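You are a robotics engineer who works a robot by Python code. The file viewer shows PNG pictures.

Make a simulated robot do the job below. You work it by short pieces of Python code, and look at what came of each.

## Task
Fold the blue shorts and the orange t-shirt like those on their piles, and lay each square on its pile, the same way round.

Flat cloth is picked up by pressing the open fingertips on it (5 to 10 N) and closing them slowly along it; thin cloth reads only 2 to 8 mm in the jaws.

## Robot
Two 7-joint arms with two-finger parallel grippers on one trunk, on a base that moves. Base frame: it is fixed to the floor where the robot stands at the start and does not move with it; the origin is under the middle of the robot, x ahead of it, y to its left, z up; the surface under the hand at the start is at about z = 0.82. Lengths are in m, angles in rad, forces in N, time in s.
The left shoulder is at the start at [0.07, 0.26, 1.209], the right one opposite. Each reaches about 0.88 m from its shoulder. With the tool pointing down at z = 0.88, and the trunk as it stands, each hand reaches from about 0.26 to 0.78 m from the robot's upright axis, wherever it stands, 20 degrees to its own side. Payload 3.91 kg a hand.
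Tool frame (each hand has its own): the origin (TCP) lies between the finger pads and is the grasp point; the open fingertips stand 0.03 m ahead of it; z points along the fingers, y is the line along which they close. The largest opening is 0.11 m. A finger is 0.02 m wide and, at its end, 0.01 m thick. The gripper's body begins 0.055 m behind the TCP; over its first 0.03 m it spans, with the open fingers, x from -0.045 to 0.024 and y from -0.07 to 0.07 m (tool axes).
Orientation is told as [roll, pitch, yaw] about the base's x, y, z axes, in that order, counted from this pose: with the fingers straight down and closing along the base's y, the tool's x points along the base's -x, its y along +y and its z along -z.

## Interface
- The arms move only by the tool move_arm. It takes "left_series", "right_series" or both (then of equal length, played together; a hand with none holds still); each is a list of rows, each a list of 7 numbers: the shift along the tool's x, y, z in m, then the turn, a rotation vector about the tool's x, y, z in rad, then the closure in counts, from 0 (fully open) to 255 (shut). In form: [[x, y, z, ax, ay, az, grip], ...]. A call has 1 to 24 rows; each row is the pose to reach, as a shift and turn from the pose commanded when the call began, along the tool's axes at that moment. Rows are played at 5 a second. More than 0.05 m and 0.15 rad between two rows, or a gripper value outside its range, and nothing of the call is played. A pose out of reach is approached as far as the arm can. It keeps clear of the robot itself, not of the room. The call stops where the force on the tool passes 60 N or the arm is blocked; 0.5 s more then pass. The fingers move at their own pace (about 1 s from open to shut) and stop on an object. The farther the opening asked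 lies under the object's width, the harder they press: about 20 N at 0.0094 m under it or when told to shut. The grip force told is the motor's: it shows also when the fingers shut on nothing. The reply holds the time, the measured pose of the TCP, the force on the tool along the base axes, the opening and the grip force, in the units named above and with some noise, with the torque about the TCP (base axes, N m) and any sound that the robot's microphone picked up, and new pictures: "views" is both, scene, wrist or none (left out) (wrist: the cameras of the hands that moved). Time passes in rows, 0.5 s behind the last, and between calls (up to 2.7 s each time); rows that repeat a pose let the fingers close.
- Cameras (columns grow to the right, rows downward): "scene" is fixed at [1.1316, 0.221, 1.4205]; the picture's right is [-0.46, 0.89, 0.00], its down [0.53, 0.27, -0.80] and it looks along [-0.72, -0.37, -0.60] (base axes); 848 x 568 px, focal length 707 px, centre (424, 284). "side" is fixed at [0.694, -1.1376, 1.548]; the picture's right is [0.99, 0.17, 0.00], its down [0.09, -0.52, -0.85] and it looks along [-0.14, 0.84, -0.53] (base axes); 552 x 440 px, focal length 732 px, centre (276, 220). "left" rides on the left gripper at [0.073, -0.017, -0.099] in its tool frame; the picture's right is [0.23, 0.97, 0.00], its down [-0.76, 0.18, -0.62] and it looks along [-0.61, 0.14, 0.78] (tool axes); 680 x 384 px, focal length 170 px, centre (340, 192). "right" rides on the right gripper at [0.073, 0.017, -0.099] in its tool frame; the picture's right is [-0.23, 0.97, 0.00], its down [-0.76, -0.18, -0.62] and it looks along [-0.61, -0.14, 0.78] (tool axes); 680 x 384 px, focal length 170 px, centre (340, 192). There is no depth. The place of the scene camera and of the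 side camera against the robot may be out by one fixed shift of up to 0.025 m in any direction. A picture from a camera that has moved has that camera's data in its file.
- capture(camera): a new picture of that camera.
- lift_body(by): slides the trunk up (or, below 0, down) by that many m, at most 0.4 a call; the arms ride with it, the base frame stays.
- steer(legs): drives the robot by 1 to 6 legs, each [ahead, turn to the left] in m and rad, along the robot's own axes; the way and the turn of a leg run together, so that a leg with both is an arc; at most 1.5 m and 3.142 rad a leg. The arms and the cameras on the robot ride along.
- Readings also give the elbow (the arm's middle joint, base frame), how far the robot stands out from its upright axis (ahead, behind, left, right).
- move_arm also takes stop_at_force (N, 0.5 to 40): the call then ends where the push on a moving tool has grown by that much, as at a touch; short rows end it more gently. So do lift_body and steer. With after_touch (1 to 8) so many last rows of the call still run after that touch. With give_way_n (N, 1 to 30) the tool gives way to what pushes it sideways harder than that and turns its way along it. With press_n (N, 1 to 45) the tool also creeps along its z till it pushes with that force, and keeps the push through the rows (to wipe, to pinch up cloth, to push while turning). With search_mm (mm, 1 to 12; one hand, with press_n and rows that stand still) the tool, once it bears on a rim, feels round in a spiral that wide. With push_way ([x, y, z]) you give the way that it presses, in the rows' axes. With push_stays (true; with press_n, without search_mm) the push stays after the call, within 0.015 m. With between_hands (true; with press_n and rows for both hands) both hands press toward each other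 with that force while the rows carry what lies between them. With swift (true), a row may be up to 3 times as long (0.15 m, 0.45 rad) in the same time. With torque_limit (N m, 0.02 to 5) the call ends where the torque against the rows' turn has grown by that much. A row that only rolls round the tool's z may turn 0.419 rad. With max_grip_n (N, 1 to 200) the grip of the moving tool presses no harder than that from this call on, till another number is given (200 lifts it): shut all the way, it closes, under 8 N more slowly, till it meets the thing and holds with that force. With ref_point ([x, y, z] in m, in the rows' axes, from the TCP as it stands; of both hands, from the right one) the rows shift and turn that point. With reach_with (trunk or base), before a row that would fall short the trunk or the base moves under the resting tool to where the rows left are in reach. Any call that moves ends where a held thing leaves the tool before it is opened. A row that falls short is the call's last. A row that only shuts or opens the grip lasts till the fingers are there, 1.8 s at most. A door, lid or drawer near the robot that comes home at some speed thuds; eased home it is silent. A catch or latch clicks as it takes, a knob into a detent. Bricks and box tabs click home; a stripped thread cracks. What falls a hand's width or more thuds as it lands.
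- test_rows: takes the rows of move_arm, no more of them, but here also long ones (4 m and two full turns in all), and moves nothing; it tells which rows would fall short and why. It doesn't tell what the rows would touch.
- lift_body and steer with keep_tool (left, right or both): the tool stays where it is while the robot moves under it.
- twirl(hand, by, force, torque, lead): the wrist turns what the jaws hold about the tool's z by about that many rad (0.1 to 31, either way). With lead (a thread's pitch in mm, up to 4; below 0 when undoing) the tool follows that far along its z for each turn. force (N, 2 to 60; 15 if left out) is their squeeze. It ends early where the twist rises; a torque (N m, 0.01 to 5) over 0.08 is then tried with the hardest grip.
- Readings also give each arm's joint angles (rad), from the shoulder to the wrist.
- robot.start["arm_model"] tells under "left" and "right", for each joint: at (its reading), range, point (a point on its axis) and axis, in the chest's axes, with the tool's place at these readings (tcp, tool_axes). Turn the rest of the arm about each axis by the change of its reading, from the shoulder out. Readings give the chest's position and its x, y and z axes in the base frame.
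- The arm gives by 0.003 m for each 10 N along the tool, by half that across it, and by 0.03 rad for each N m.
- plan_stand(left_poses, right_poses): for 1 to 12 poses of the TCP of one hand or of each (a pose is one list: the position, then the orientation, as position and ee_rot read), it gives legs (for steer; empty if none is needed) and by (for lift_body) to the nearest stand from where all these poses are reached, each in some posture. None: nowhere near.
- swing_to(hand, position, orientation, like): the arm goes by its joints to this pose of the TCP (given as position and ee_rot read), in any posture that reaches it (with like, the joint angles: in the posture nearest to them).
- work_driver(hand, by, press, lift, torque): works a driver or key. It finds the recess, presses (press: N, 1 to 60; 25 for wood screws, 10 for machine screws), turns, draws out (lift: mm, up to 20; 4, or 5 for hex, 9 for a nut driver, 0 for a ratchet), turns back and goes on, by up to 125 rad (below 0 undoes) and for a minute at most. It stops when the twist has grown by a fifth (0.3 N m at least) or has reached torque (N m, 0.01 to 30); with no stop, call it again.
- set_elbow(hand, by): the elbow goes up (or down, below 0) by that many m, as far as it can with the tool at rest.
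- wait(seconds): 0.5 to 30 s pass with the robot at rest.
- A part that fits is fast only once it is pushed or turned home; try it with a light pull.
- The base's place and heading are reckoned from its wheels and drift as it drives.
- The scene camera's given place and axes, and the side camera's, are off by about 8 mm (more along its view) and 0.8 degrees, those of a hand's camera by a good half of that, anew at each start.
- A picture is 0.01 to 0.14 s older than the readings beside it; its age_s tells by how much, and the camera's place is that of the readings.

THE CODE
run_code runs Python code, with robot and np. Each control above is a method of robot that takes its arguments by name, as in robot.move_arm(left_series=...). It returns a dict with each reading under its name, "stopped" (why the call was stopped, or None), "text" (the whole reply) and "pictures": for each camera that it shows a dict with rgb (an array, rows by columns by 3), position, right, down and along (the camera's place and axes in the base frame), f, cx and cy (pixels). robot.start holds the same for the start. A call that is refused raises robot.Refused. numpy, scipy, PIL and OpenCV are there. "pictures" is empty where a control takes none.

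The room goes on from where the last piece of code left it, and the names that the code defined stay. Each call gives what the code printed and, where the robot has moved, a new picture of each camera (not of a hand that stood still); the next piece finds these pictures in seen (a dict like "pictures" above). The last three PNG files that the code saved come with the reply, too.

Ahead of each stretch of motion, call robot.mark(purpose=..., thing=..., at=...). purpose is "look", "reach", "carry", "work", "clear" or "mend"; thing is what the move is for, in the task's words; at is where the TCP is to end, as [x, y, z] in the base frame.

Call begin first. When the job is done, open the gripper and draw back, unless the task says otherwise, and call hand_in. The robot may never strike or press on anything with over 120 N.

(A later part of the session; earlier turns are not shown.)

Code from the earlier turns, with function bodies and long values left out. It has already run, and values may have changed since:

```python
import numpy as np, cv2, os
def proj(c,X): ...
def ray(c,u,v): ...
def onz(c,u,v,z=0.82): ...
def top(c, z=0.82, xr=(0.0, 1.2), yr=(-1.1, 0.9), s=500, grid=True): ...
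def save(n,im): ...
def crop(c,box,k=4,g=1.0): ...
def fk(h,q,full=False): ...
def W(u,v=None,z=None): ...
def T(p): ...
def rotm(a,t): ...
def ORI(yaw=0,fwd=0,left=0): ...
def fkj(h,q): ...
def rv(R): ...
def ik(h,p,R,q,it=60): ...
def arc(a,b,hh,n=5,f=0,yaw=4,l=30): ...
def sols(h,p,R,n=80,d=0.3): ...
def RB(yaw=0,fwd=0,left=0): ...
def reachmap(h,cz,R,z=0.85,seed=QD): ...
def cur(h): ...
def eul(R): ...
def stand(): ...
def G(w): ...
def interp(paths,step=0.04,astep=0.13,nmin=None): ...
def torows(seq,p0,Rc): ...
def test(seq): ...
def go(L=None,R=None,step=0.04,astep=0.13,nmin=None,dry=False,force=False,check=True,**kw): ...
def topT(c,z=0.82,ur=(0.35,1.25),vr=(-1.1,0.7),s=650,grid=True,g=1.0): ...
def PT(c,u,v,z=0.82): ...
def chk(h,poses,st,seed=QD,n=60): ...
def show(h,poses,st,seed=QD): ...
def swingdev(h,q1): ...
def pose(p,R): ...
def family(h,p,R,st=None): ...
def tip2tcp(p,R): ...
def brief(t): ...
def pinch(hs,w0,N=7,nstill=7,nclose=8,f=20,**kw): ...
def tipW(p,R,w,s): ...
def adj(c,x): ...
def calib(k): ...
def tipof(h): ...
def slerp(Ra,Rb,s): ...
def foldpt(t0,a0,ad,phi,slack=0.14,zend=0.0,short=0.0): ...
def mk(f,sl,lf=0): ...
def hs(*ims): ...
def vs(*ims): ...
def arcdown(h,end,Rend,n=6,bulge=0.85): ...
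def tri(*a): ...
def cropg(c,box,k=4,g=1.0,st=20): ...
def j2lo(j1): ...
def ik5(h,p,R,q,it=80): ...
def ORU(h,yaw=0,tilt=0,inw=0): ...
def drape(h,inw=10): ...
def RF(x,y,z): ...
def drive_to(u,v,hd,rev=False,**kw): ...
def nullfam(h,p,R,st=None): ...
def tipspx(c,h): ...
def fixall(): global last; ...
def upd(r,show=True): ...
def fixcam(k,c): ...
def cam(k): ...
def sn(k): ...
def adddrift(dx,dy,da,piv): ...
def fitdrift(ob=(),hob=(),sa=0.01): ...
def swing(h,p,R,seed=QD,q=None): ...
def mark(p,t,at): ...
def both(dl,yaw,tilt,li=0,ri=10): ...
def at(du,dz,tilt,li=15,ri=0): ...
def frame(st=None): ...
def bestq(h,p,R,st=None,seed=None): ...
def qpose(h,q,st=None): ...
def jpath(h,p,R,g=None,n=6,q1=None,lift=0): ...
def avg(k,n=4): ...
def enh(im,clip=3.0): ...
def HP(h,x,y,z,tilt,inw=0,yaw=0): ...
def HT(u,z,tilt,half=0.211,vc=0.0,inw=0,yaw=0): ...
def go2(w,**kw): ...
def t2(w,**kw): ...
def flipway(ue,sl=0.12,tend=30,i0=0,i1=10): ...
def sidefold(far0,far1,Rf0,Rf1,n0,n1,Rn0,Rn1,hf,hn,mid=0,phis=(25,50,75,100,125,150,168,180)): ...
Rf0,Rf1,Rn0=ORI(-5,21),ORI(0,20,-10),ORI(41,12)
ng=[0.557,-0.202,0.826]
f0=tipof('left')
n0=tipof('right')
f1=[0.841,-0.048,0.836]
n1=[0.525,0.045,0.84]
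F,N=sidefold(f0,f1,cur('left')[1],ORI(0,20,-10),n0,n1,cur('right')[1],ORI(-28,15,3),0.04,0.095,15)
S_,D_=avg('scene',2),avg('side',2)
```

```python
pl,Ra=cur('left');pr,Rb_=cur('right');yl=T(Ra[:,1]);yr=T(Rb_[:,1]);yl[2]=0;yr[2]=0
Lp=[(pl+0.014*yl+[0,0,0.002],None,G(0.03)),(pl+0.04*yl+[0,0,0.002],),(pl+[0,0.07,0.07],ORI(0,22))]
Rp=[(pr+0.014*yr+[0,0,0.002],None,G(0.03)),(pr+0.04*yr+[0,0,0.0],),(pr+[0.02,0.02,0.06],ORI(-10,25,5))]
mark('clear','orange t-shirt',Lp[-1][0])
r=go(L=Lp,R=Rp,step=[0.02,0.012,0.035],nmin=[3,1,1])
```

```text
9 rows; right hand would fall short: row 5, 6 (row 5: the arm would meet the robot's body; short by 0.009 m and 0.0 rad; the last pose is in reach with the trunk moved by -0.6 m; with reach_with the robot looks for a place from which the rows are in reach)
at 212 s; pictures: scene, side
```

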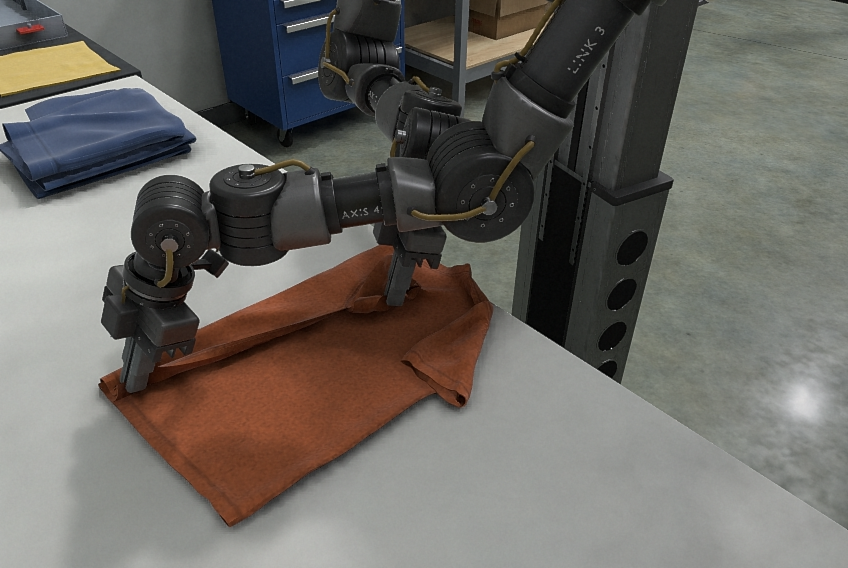

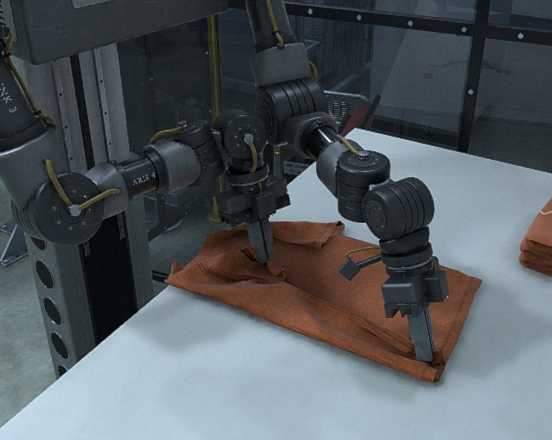

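```python
tr=tipof('right');R1=ORI(-26,16,7);R2=ORI(-24,17,14);R3=ORI(-10,28,10)
Rp=[(tip2tcp(tr+0.014*yr+[0,0,0.002],R1),R1,G(0.03)),(tip2tcp(tr+0.04*yr+[0,0,0.004],R2),R2),(tip2tcp(tr+[0.03,0.02,0.07],R3),R3)]
r=go(L=Lp,R=Rp,step=[0.02,0.012,0.035],nmin=[3,1,1])
```

```text
t=214.4 stop=None
 left uvz=[0.831 0.028 0.931] w=0.0306 gf=0.0 F=[-0.5 -0.1  0. ] q=[ 0.42  0.06 -0.52  1.5   0.18 -1.55  0.58] el=[0.53 0.23 1.05]
 right uvz=[0.542 0.063 0.934] w=0.0297 gf=0.1 F=[-0.3 -0.3 -0.7] q=[ 0.54 -0.   -1.72  1.85  0.32 -1.66  1.42] el=[ 0.42 -0.25  1.06]
at 214 s; pictures: scene, right, left, side
```

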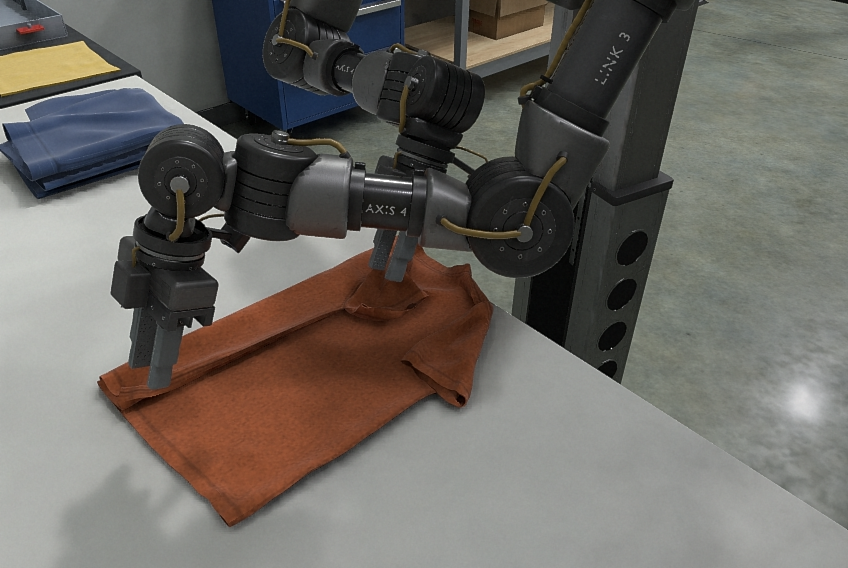

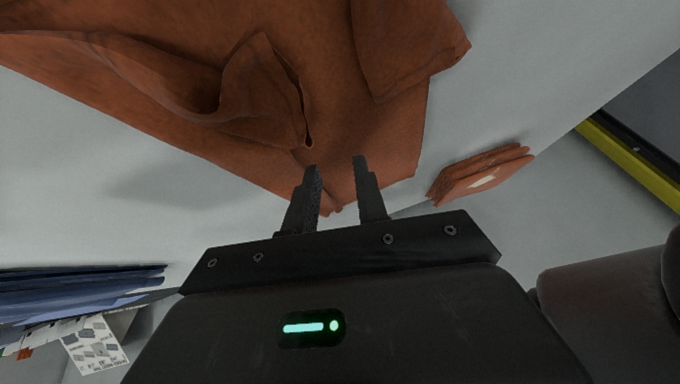

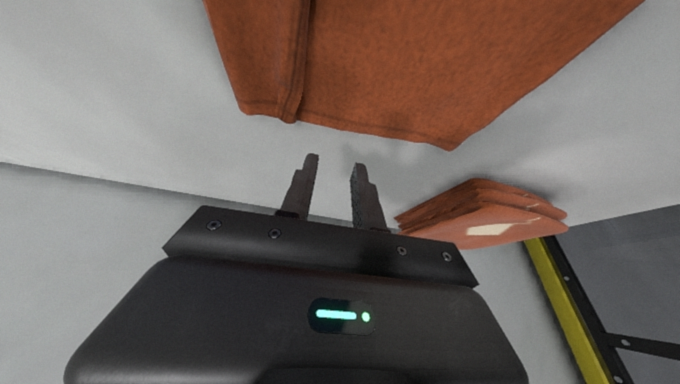

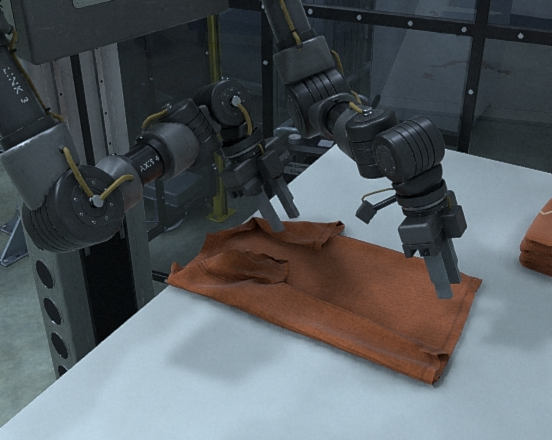

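```python
S_,D_=avg('scene',2),avg('side',2);B=cam('right');A=cam('left')
save('a.png',hs(topT(S_,z=0.83,ur=(0.35,0.92),vr=(-0.15,0.28),s=1400,g=1.4),topT(D_,z=0.83,ur=(0.35,0.92),vr=(-0.15,0.28),s=1400,g=1.3)))
save('b.png',hs(enh(cropg(S_,(330,240,510,420),4,1.5),1.5),enh(cropg(D_,(160,205,350,300),4,1.5),1.5)))
print('top corner',tri((S_,402,360),(B,378,102)),tri((S_,402,360),(D_,320,249)),'underarm corner',tri((S_,463,405),(B,470,46)),'hemL',tri((S_,230,526),(D_,481,280)),tri((S_,230,526),(A,451,150)))
```

```text
top corner (array([0.588, 0.127, 0.828]), np.float64(0.0018)) (array([0.588, 0.129, 0.828]), np.float64(0.0003)) underarm corner (array([0.585, 0.227, 0.824]), np.float64(0.0009)) hemL (array([0.855, 0.183, 0.825]), np.float64(0.0007)) (array([0.858, 0.178, 0.821]), np.float64(0.0039))
at 214 s; pictures: a.png, b.png
```

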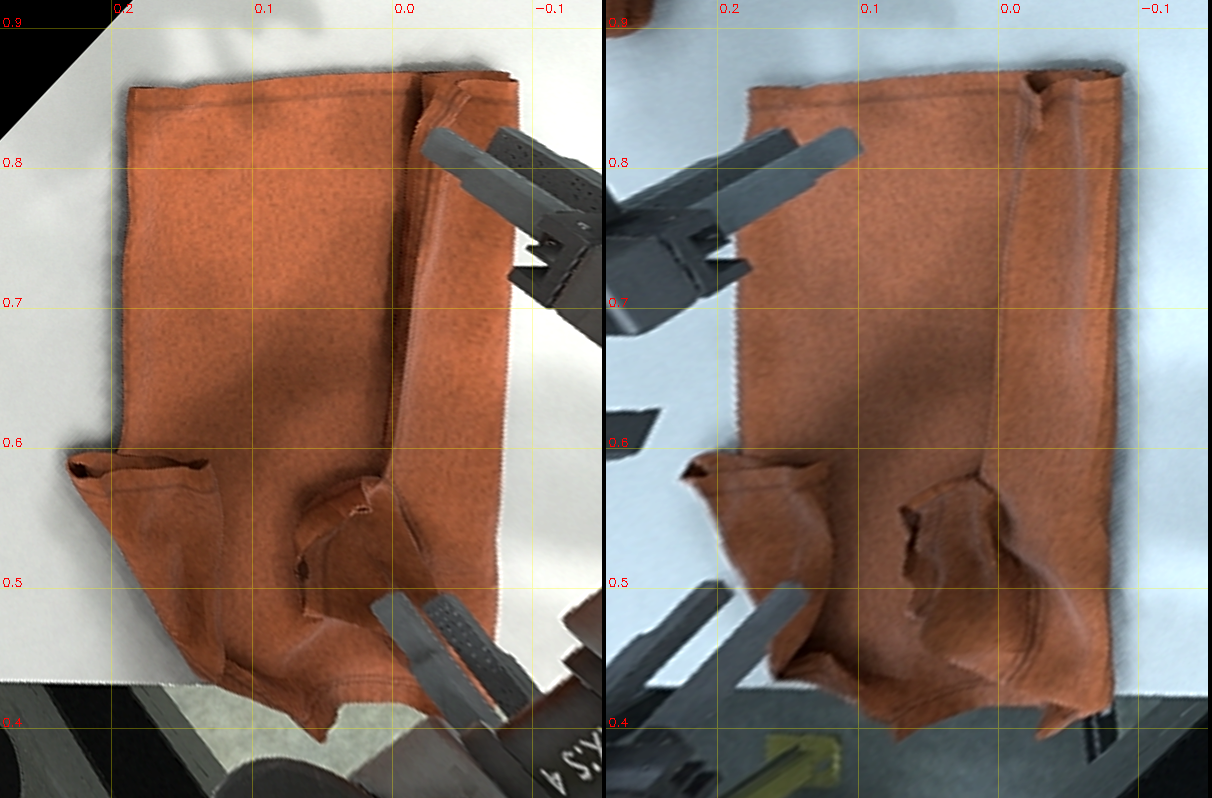

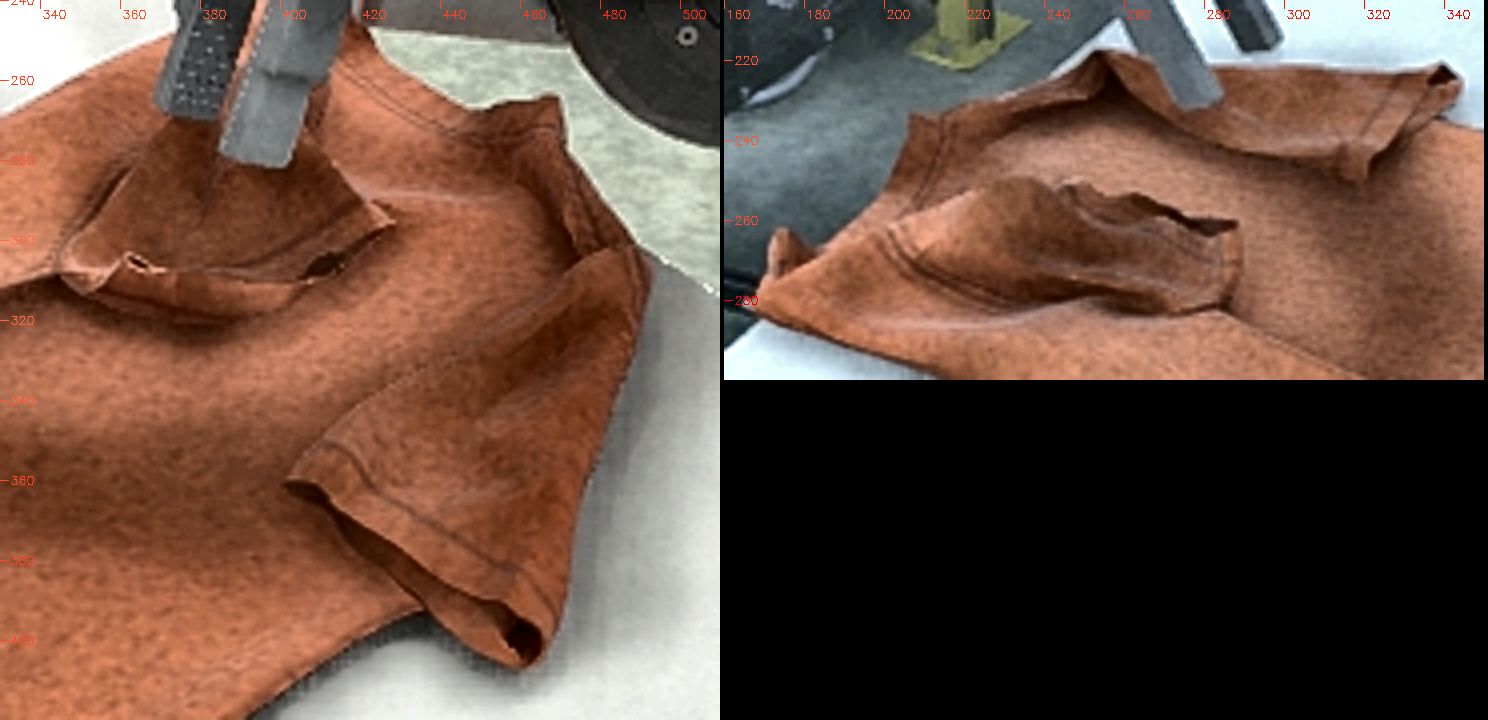

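```python
mark('reach','orange t-shirt',[0.835,0.174,0.86])
st2=(stand()[0],stand()[1],12,stand()[3])
f0=[0.835,0.174,0.826];ng=[0.572,0.138,0.8285];Rf0=ORI(5,21);Rn0=ORI(-3,14)
r=upd(robot.steer(legs=[[0,np.radians(12-stand()[2])]]));print(np.round(stand(),3))
Lp=jpath('left',tip2tcp(np.array(ng)+[0,0,0.04],Rn0),Rn0,G(0.038));Rp=jpath('right',tip2tcp(np.array(f0)+[0,0,0.04],Rf0),Rf0,G(0.034))
print(np.round([x[0] for x in Lp],2),np.round([x[0] for x in Rp],2))
F,N=sidefold(f0,[0.835,0.065,0.836],Rf0,ORI(0,20,10),ng,[0.528,-0.025,0.853],Rn0,ORI(-40,22,0),0.04,0.05,10)
print(brief(test(interp({'left':Lp+[(tip2tcp(ng,Rn0),)]+N,'right':Rp+[(tip2tcp(f0,Rf0),)]+F}))))
```

```text
t=216.2 stop=None
 left uvz=[0.77  0.297 0.93 ] w=0.0306 gf=0.1 F=[-0.3 -0.3  0.1] q=[ 0.42  0.06 -0.53  1.49  0.18 -1.55  0.59] el=[0.41 0.35 1.05]
 right uvz=[0.495 0.2   0.934] w=0.0297 gf=0.1 F=[-0.4 -0.5 -0.3] q=[ 0.54  0.   -1.71  1.85  0.32 -1.66  1.41] el=[ 0.52 -0.14  1.06]
[ 0.218  0.032 11.806  1.388]
left q [ 0.09  0.11 -0.85  1.92 -0.   -1.69  0.6 ] err 0.000
right q [ 0.67 -0.18 -0.73  0.91 -0.16 -1.29  1.  ] err 0.000
[[0.74 0.27 0.92]
 [0.71 0.24 0.91]
 [0.68 0.22 0.9 ]
 [0.64 0.19 0.9 ]
 [0.6  0.16 0.9 ]
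 [0.56 0.14 0.9 ]] [[0.57 0.22 0.94]
 [0.64 0.23 0.94]
 [0.71 0.22 0.94]
 [0.76 0.21 0.93]
 [0.8  0.19 0.92]
 [0.82 0.17 0.89]]
left : row 5 (row 5: the arm would meet the other arm; short by 0.012 m and 0.017 rad | right : row 4, 5 (row 4: the arm would meet the other arm; short by 0.026 m and 0.035 rad
at 216 s; pictures: scene, right, left, side
```

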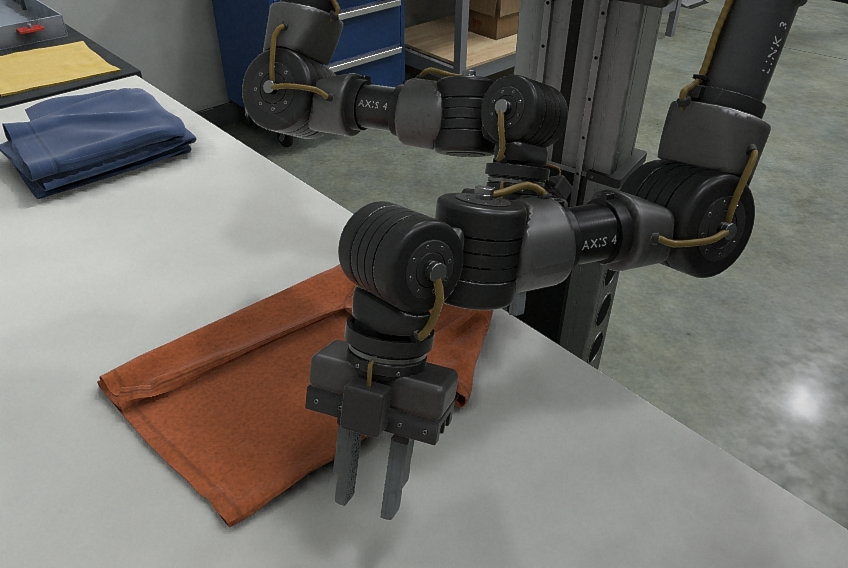

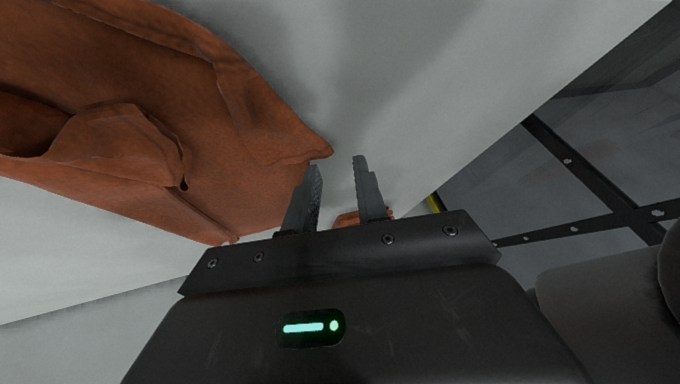

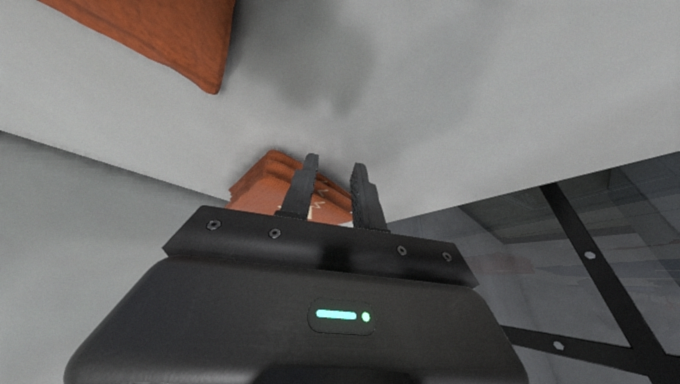

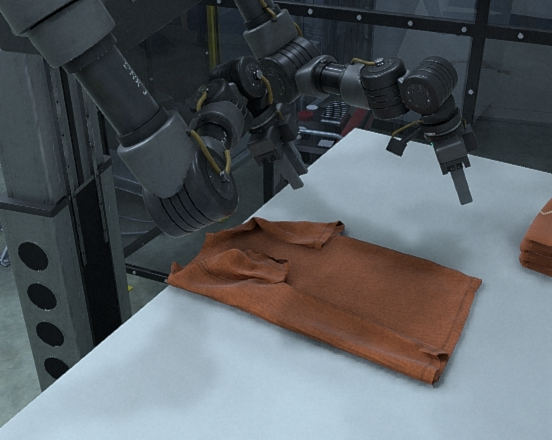

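```python
Lp=[([0.70,0.32,0.93],ORI(20,22)),([0.60,0.31,0.925],ORI(10,22)),([0.55,0.23,0.91],ORI(0,18)),(tip2tcp(np.array(ng)+[0,0,0.04],Rn0),Rn0,G(0.038))]
Rp=[([0.57,0.12,0.935],ORI(14,28,6)),([0.70,0.08,0.93],ORI(12,26)),([0.80,0.12,0.915],ORI(8,23)),(tip2tcp(np.array(f0)+[0,0,0.04],Rf0),Rf0,G(0.034))]
b=brief(test(interp({'left':Lp+[(tip2tcp(ng,Rn0),)]+N,'right':Rp+[(tip2tcp(f0,Rf0),)]+F})));print(b)
if b=='ok':
    r=go(L=Lp,R=Rp,step=0.045,astep=0.14)
    A,B=cam('left'),cam('right')
    save('a.png',hs(topT(B,z=0.825,ur=(0.76,0.92),vr=(0.09,0.25),s=3000,g=1.6),topT(A,z=0.83,ur=(0.49,0.65),vr=(0.07,0.25),s=3000,g=1.4)))
```

```text
ok
t=219.5 stop=None
 left uvz=[0.564 0.138 0.898] w=0.0381 gf=0.1 F=[-0.2 -0.1  0.1] q=[ 0.07  0.11 -0.83  1.93 -0.05 -1.69  0.62] el=[0.28 0.33 1.01]
 right uvz=[0.823 0.173 0.895] w=0.0339 gf=0.0 F=[-0.  -0.9  0.2] q=[ 0.61 -0.24 -0.68  0.93  0.21 -1.29  0.63] el=[ 0.54 -0.06  1.1 ]
at 219 s; pictures: scene, right, left, side, a.png
```

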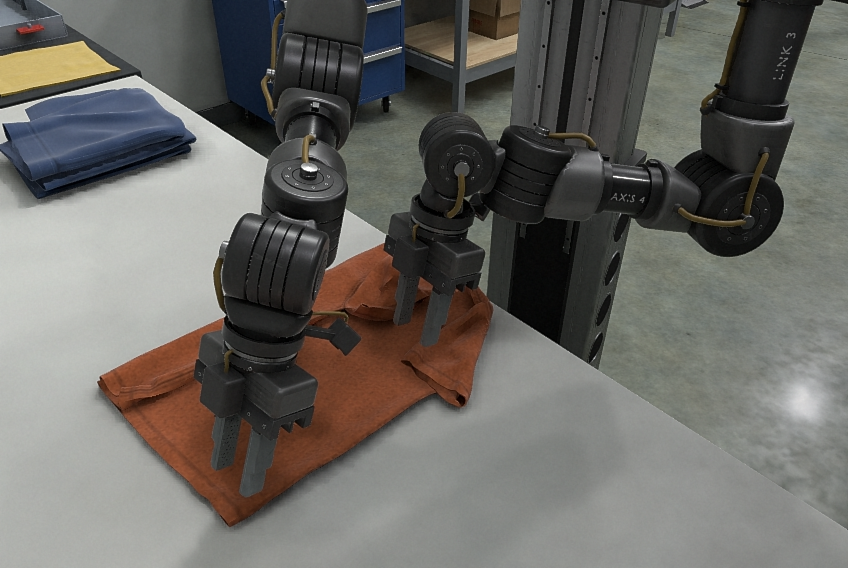

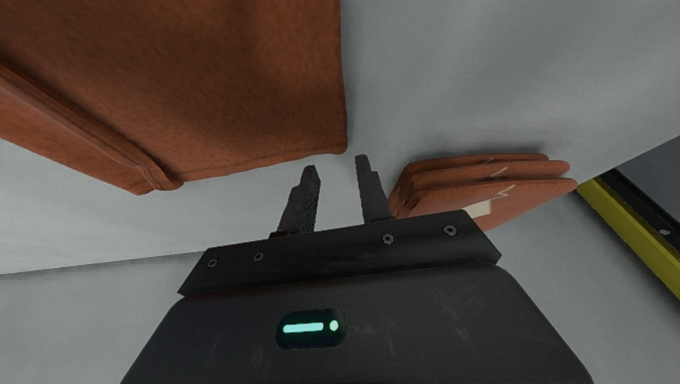

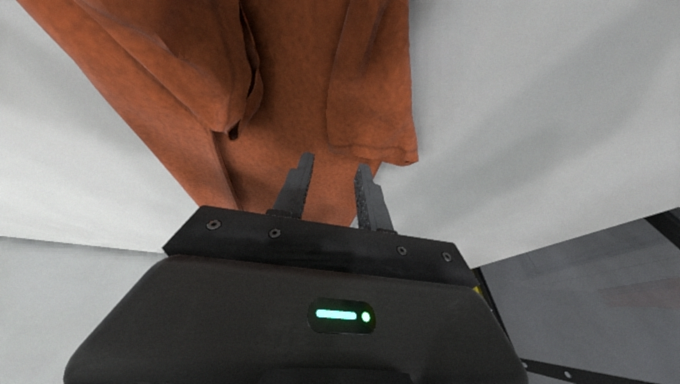

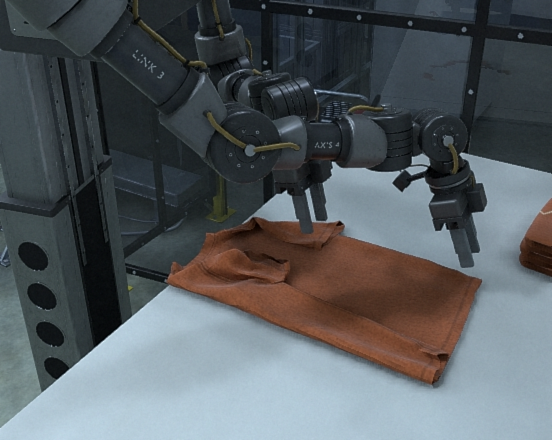

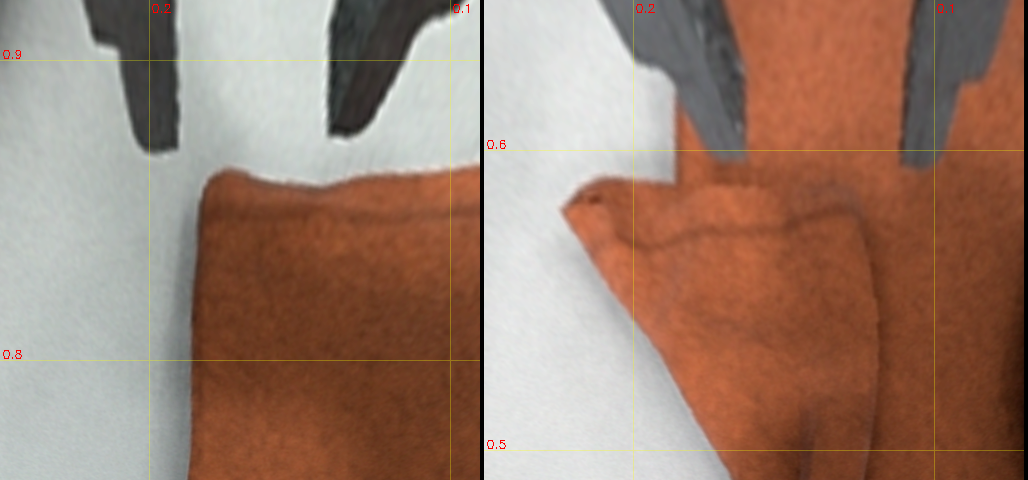

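```python
f0=[0.836,0.172,0.826];ng=[0.569,0.136,0.829]
mark('work','orange t-shirt',tip2tcp(f0,Rf0))
r=go(L=[(tip2tcp(ng,Rn0),Rn0),(None,None,255)],R=[(tip2tcp(f0,Rf0),Rf0),(None,None,255)],step=0.012,nmin=[1,2])
F,N=sidefold(f0,[0.836,0.068,0.836],Rf0,ORI(0,20,10),ng,[0.528,-0.022,0.853],Rn0,ORI(-40,22,0),0.04,0.05,10)
mark('work','orange t-shirt',N[-1][0])
r=go(L=N[:2],R=F[:2],step=0.02)
S_,D_=avg('scene',2),avg('side',2)
save('a.png',hs(topT(S_,z=0.83,ur=(0.35,0.92),vr=(-0.15,0.28),s=1100,g=1.4),topT(D_,z=0.83,ur=(0.35,0.92),vr=(-0.15,0.28),s=1100,g=1.3)))
```

```text
t=230.7 stop=None
 left uvz=[0.562 0.137 0.858] w=0.0024 gf=19.7 F=[-0.2  0.2  0.4] q=[ 0.07  0.13 -0.87  1.82 -0.04 -1.58  0.66] el=[0.28 0.34 1.01]
 right uvz=[0.826 0.171 0.854] w=0.0045 gf=3.0 F=[-0.1 -1.   1.1] q=[ 0.64 -0.25 -0.68  0.75  0.1  -1.14  0.73] el=[ 0.55 -0.05  1.11]
  left_mean force: [-0.08, 0.23, 0.45]
  right_mean force: [-0.31, -0.87, 1.16]
t=232.2 stop=None
 left uvz=[0.549 0.106 0.899] w=0.0024 gf=19.7 F=[-0.5 -0.1  0. ] q=[ 0.24  0.26 -1.2   1.98 -0.05 -1.54  0.85] el=[0.32 0.39 1.03]
 right uvz=[0.825 0.149 0.886] w=0.0045 gf=2.9 F=[-0.4 -0.6  0. ] q=[ 0.56 -0.17 -0.64  1.03  0.1  -1.29  0.7 ] el=[ 0.54 -0.08  1.09]
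at 233 s; pictures: scene, right, left, side, a.png
```

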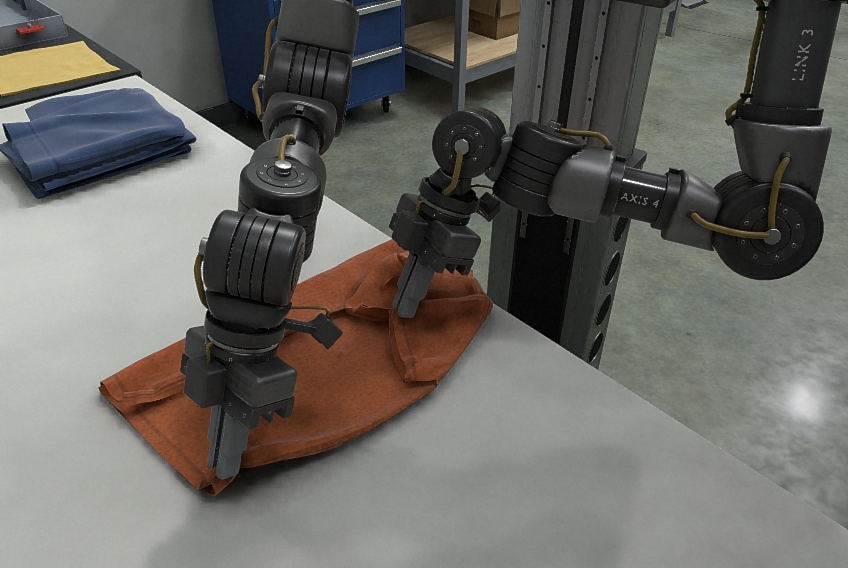

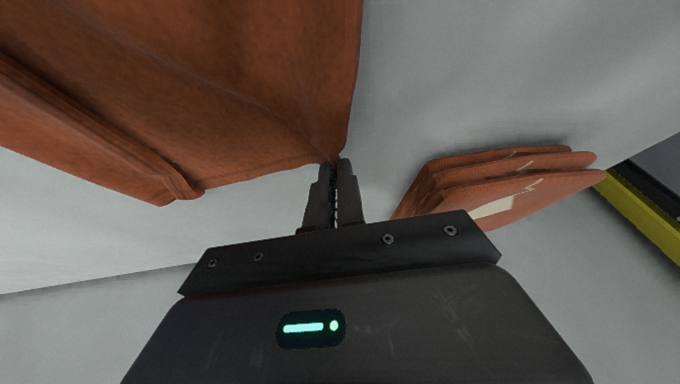

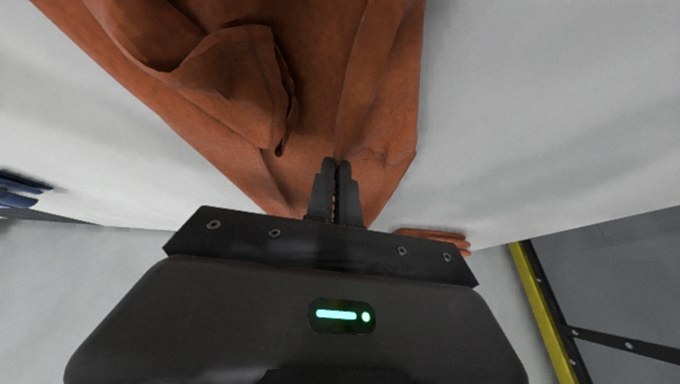

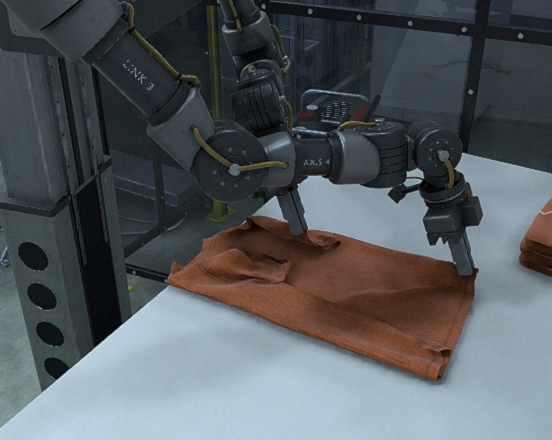

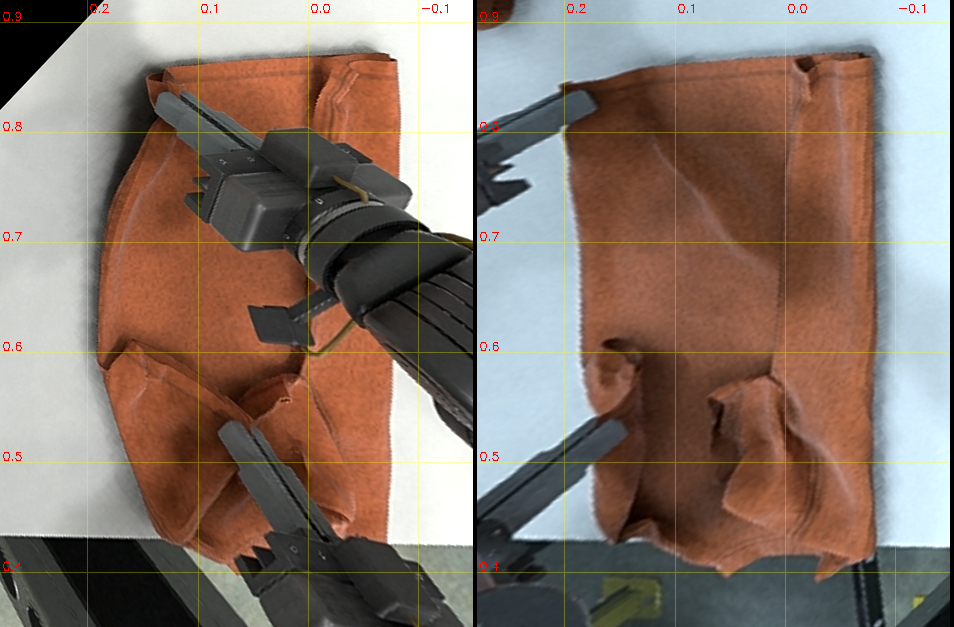

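```python
F,_=sidefold(f0,[0.836,0.066,0.836],Rf0,ORI(0,20,10),ng,ng,Rn0,Rn0,0.043,0.05,0,phis=(75,100,125,150,168,180))
def tp(p,R): return (tip2tcp(p,R),R)
N=[tp([0.543,0.103,0.92],ORI(-15,30)),tp([0.537,0.075,0.932],ORI(-22,33)),tp([0.532,0.04,0.925],ORI(-28,32)),tp([0.529,0.005,0.895],ORI(-34,28)),tp([0.528,-0.012,0.87],ORI(-38,24)),tp([0.528,-0.018,0.855],ORI(-40,22))]
r=go(L=N,R=F,step=0.02)
S_,D_=avg('scene',2),avg('side',2)
save('a.png',hs(topT(S_,z=0.83,ur=(0.35,0.92),vr=(-0.15,0.28),s=1100,g=1.4),topT(D_,z=0.83,ur=(0.35,0.92),vr=(-0.15,0.28),s=1100,g=1.3)))
```

```text
t=235.8 stop=None
 left uvz=[ 0.519 -0.011  0.883] w=0.0024 gf=19.9 F=[-0.3  0.2  0.1] q=[ 0.12  0.02 -1.12  1.79 -0.29 -1.45  0.52] el=[0.3  0.29 1.01]
 right uvz=[0.826 0.061 0.863] w=0.0045 gf=3.2 F=[-0.2 -0.2  0.5] q=[ 0.38 -0.09 -0.34  1.25 -0.02 -1.25  0.6 ] el=[ 0.5  -0.13  1.05]
at 236 s; pictures: scene, right, left, side, a.png
```

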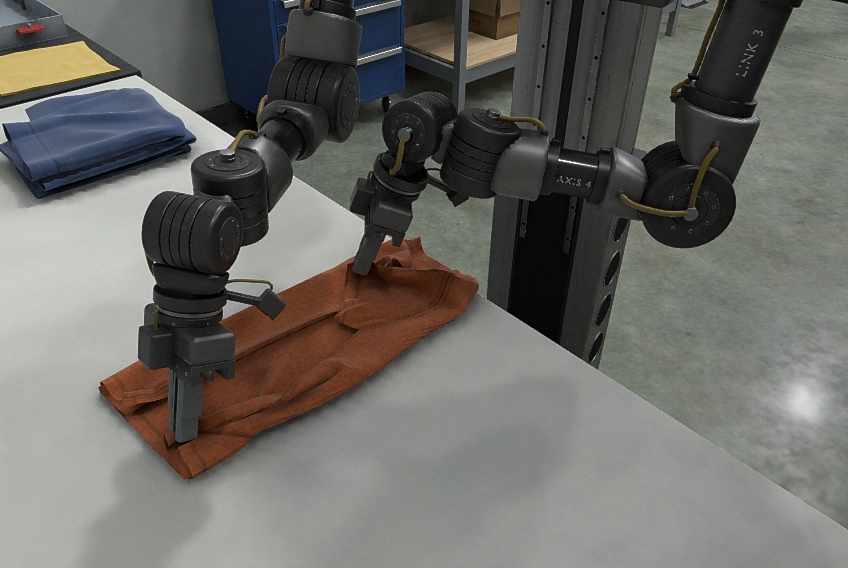

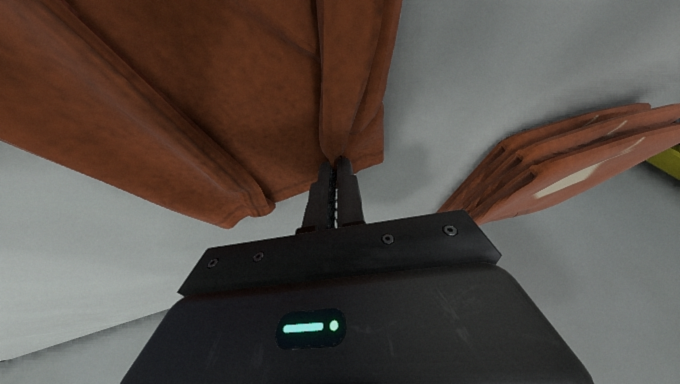

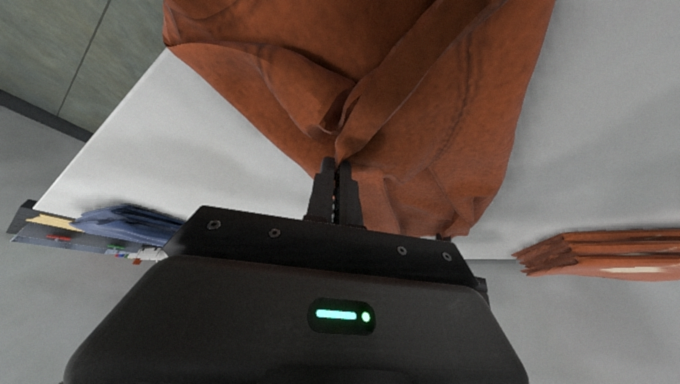

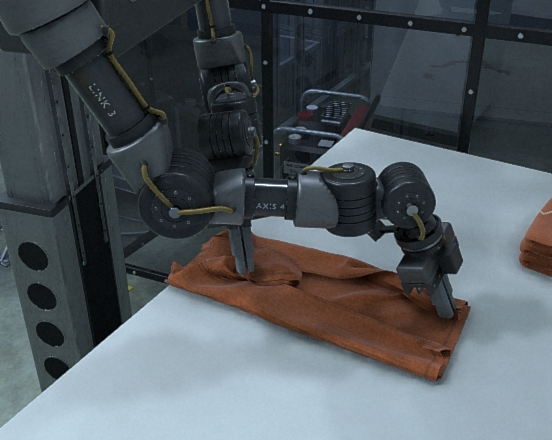

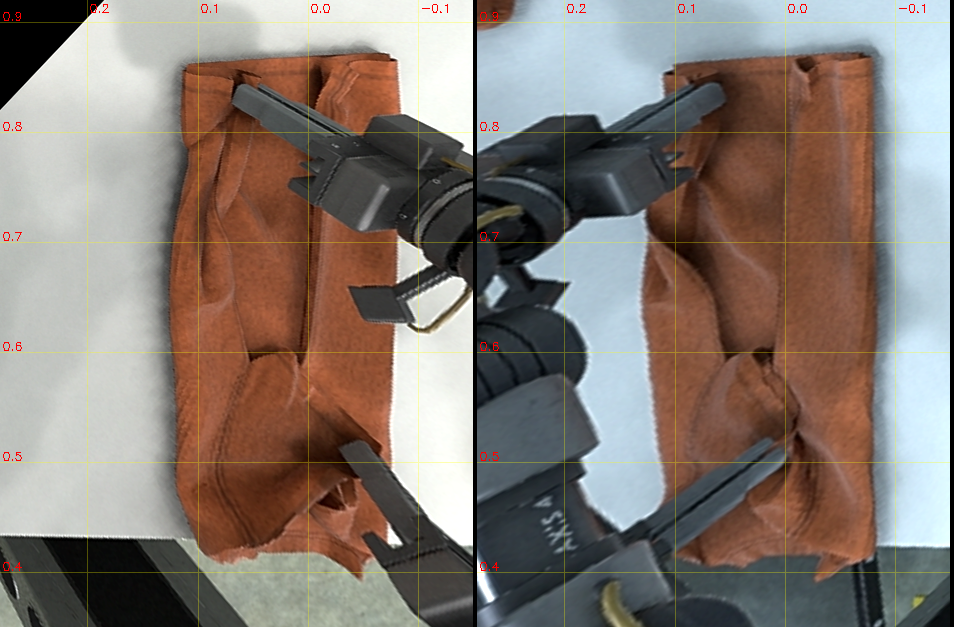

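```python
r=go(L=[tp([0.502,-0.016,0.858],ORI(-48,22))],R=[tp([0.84,0.066,0.837],ORI(0,20,10))],step=0.01)
S_,D_=avg('scene',2),avg('side',2)
save('a.png',hs(topT(S_,z=0.83,ur=(0.35,0.92),vr=(-0.15,0.2),s=1100,g=1.4),topT(D_,z=0.83,ur=(0.35,0.92),vr=(-0.15,0.2),s=1100,g=1.3)))
```

```text
t=236.9 stop=None
 left uvz=[ 0.495 -0.007  0.885] w=0.0024 gf=20.0 F=[0.2 0.1 0.2] q=[ 0.04  0.03 -1.05  1.85 -0.39 -1.45  0.41] el=[0.27 0.29 1.01]
 right uvz=[0.83  0.062 0.865] w=0.0045 gf=2.4 F=[-0.6 -0.2  0.3] q=[ 0.39 -0.09 -0.33  1.24 -0.02 -1.25  0.6 ] el=[ 0.5  -0.13  1.05]
at 237 s; pictures: scene, right, left, side, a.png
```

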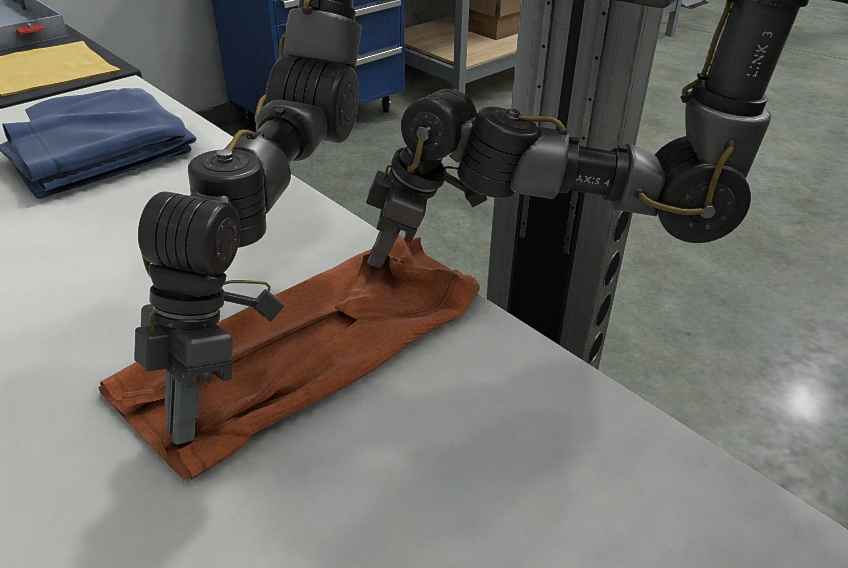

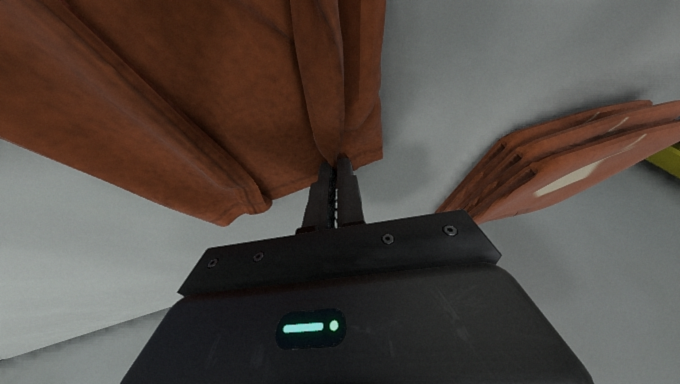

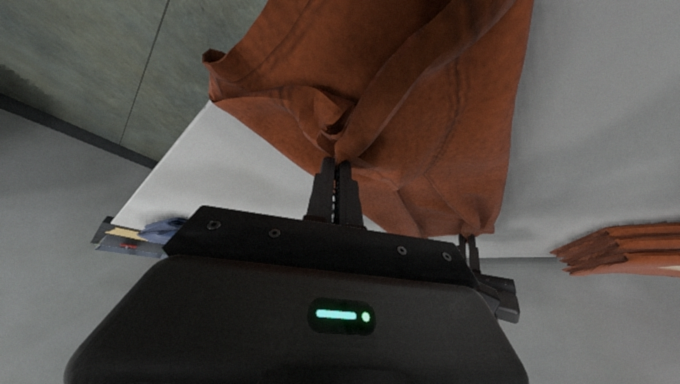

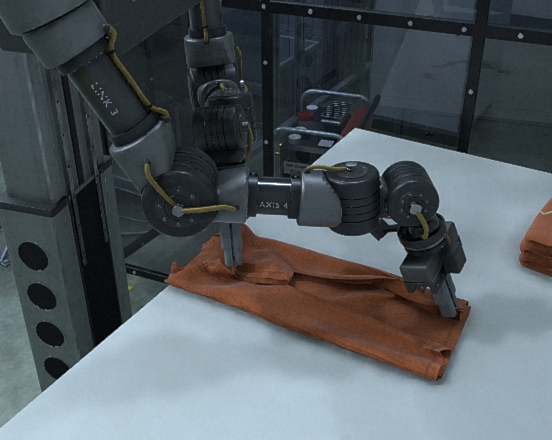

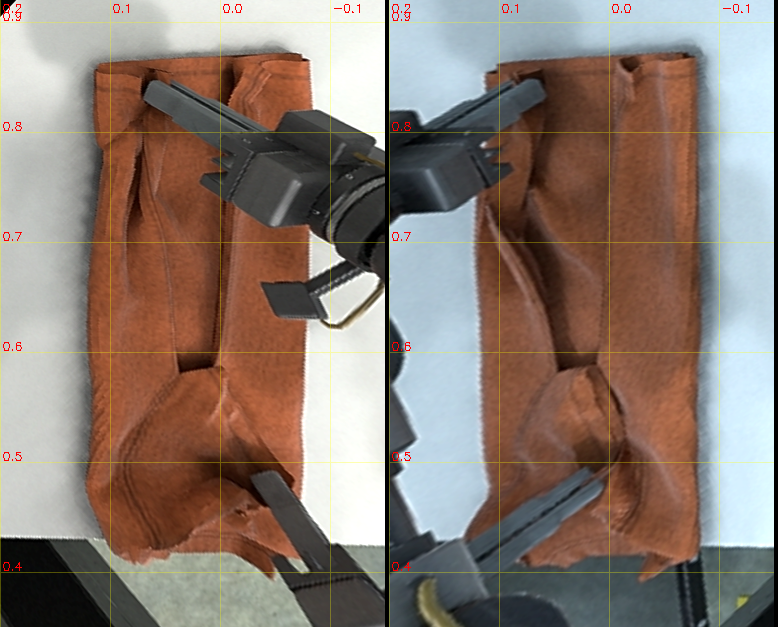

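```python
import inspect
print(stand())
for h in ('left','right'):
    print(h, tipof(h), cur(h))
```

```text
(np.float64(0.21742595253181482), np.float64(0.031660653404118756), np.float64(11.748906817548706), 1.3881)
left [ 0.50232293 -0.01519982  0.85751864] (array([ 0.49472313, -0.00680703,  0.8853    ]), array([[-3.44823154e-01,  9.28087999e-01,  1.40533478e-01],
       [ 8.59451679e-01,  3.72360935e-01, -3.50271531e-01],
       [-3.77411981e-01,  2.77555756e-17, -9.26045461e-01]]))
right [0.8401749  0.06658809 0.83699997] (array([0.83002807, 0.06166872, 0.8648    ]), array([[-0.86301702,  0.33947515,  0.37410994],
       [ 0.37945749,  0.92449086,  0.03645077],
       [-0.33348709,  0.17341645, -0.92666774]]))
at 237 s; pictures: none, as the robot has not moved
```

```python
cs={k:avg(k) for k in ('scene','side','left','right')}
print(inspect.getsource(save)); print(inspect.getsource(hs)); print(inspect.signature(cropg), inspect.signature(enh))
save(cs['scene']['rgb'],'a.png') if False else None
```

```text
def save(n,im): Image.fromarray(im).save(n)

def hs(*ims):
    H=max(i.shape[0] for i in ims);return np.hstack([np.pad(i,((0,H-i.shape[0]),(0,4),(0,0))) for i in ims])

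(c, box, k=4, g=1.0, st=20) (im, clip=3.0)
at 237 s; pictures: none, as the robot has not moved
```

```python
save('a.png',hs(cs['scene']['rgb'],cs['side']['rgb']))
save('b.png',hs(cs['left']['rgb'],cs['right']['rgb']))
save('c.png',hs(topT(cs['scene'],0.825,(0.3,1.2),(-0.25,0.55),900),topT(cs['side'],0.825,(0.3,1.2),(-0.25,0.55),900)))
```

```text
at 237 s; pictures: a.png, b.png, c.png
```

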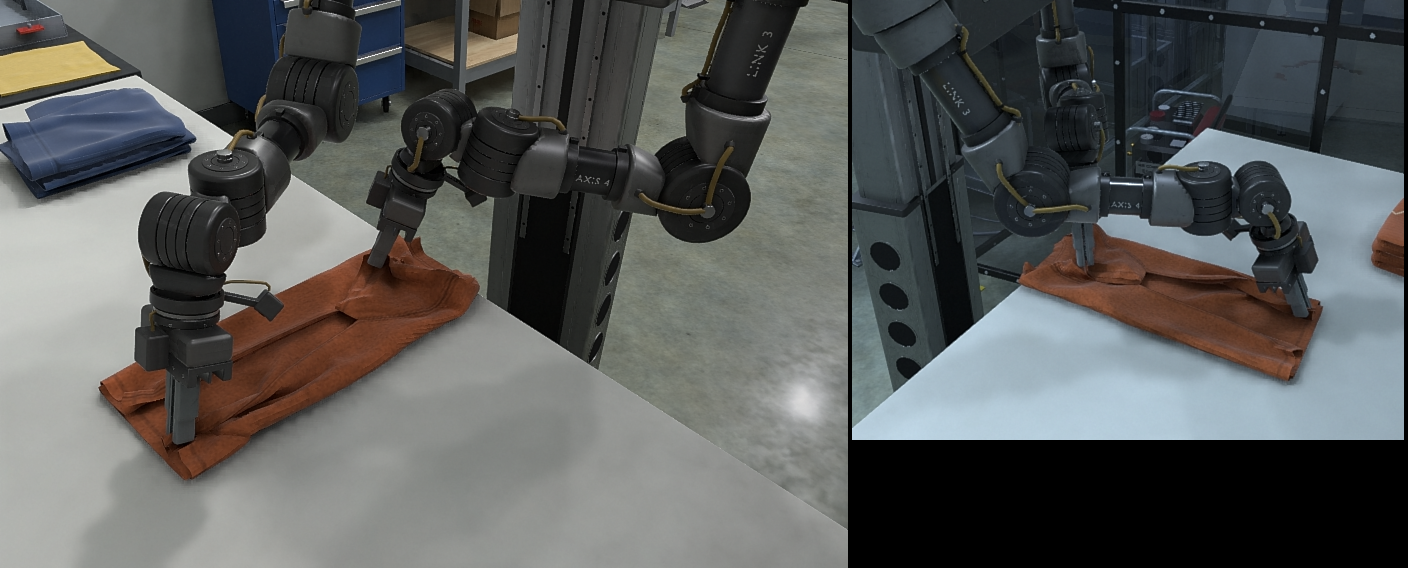

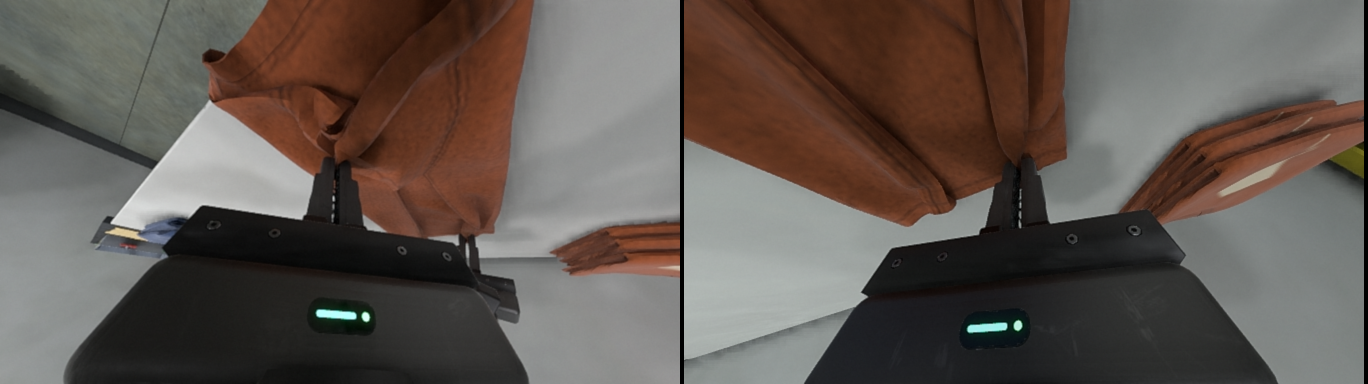

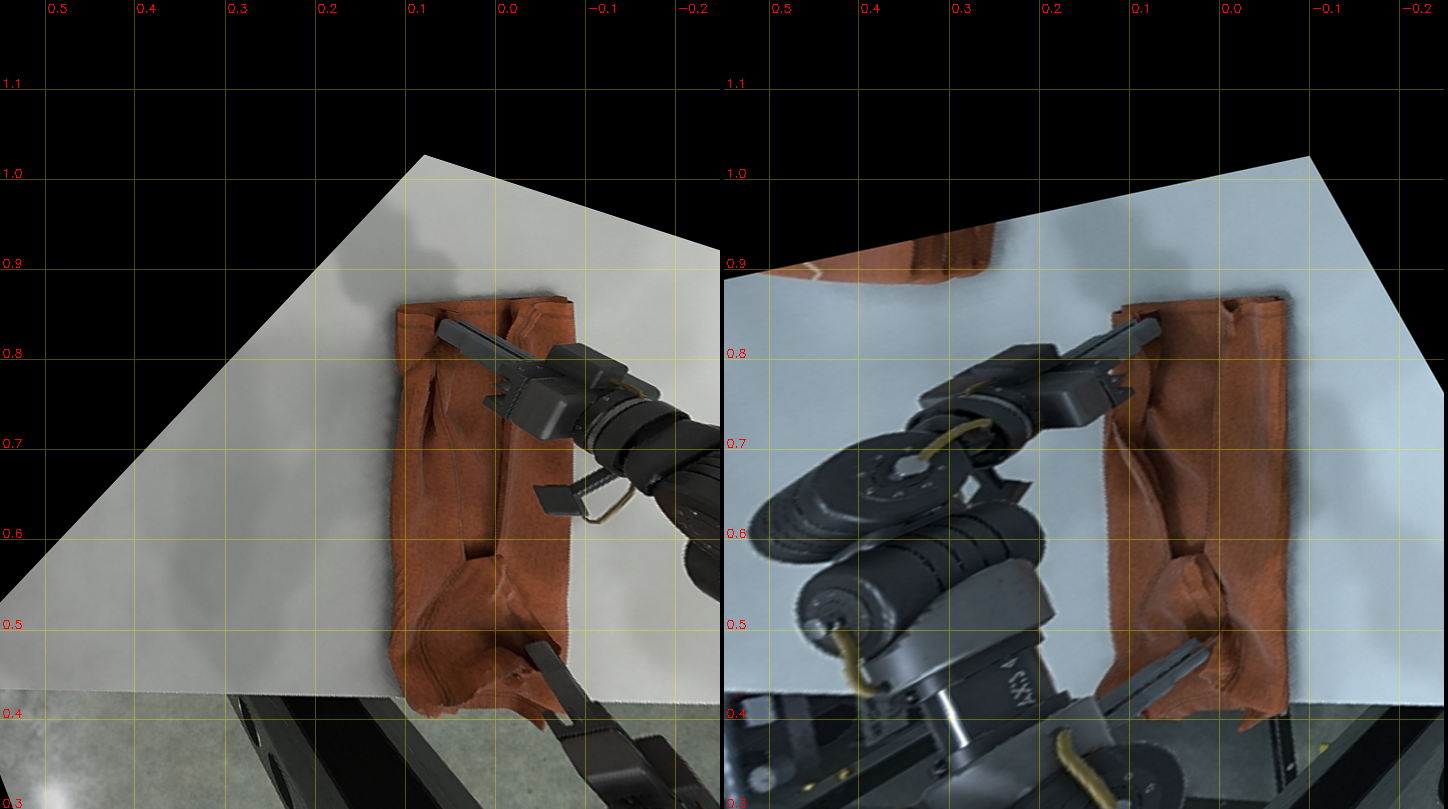

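```python
save('a.png',cropg(cs['scene'],(80,210,500,500),3,1.3))
save('b.png',cropg(cs['side'],(150,200,490,400),4,1.6))
save('c.png',hs(cv2.resize(enh(cs['right']['rgb'][:260,150:480]),None,fx=2.5,fy=2.5),cv2.resize(enh(cs['left']['rgb'][:260,180:560]),None,fx=2.5,fy=2.5)))
```

```text
at 237 s; pictures: a.png, b.png, c.png
```

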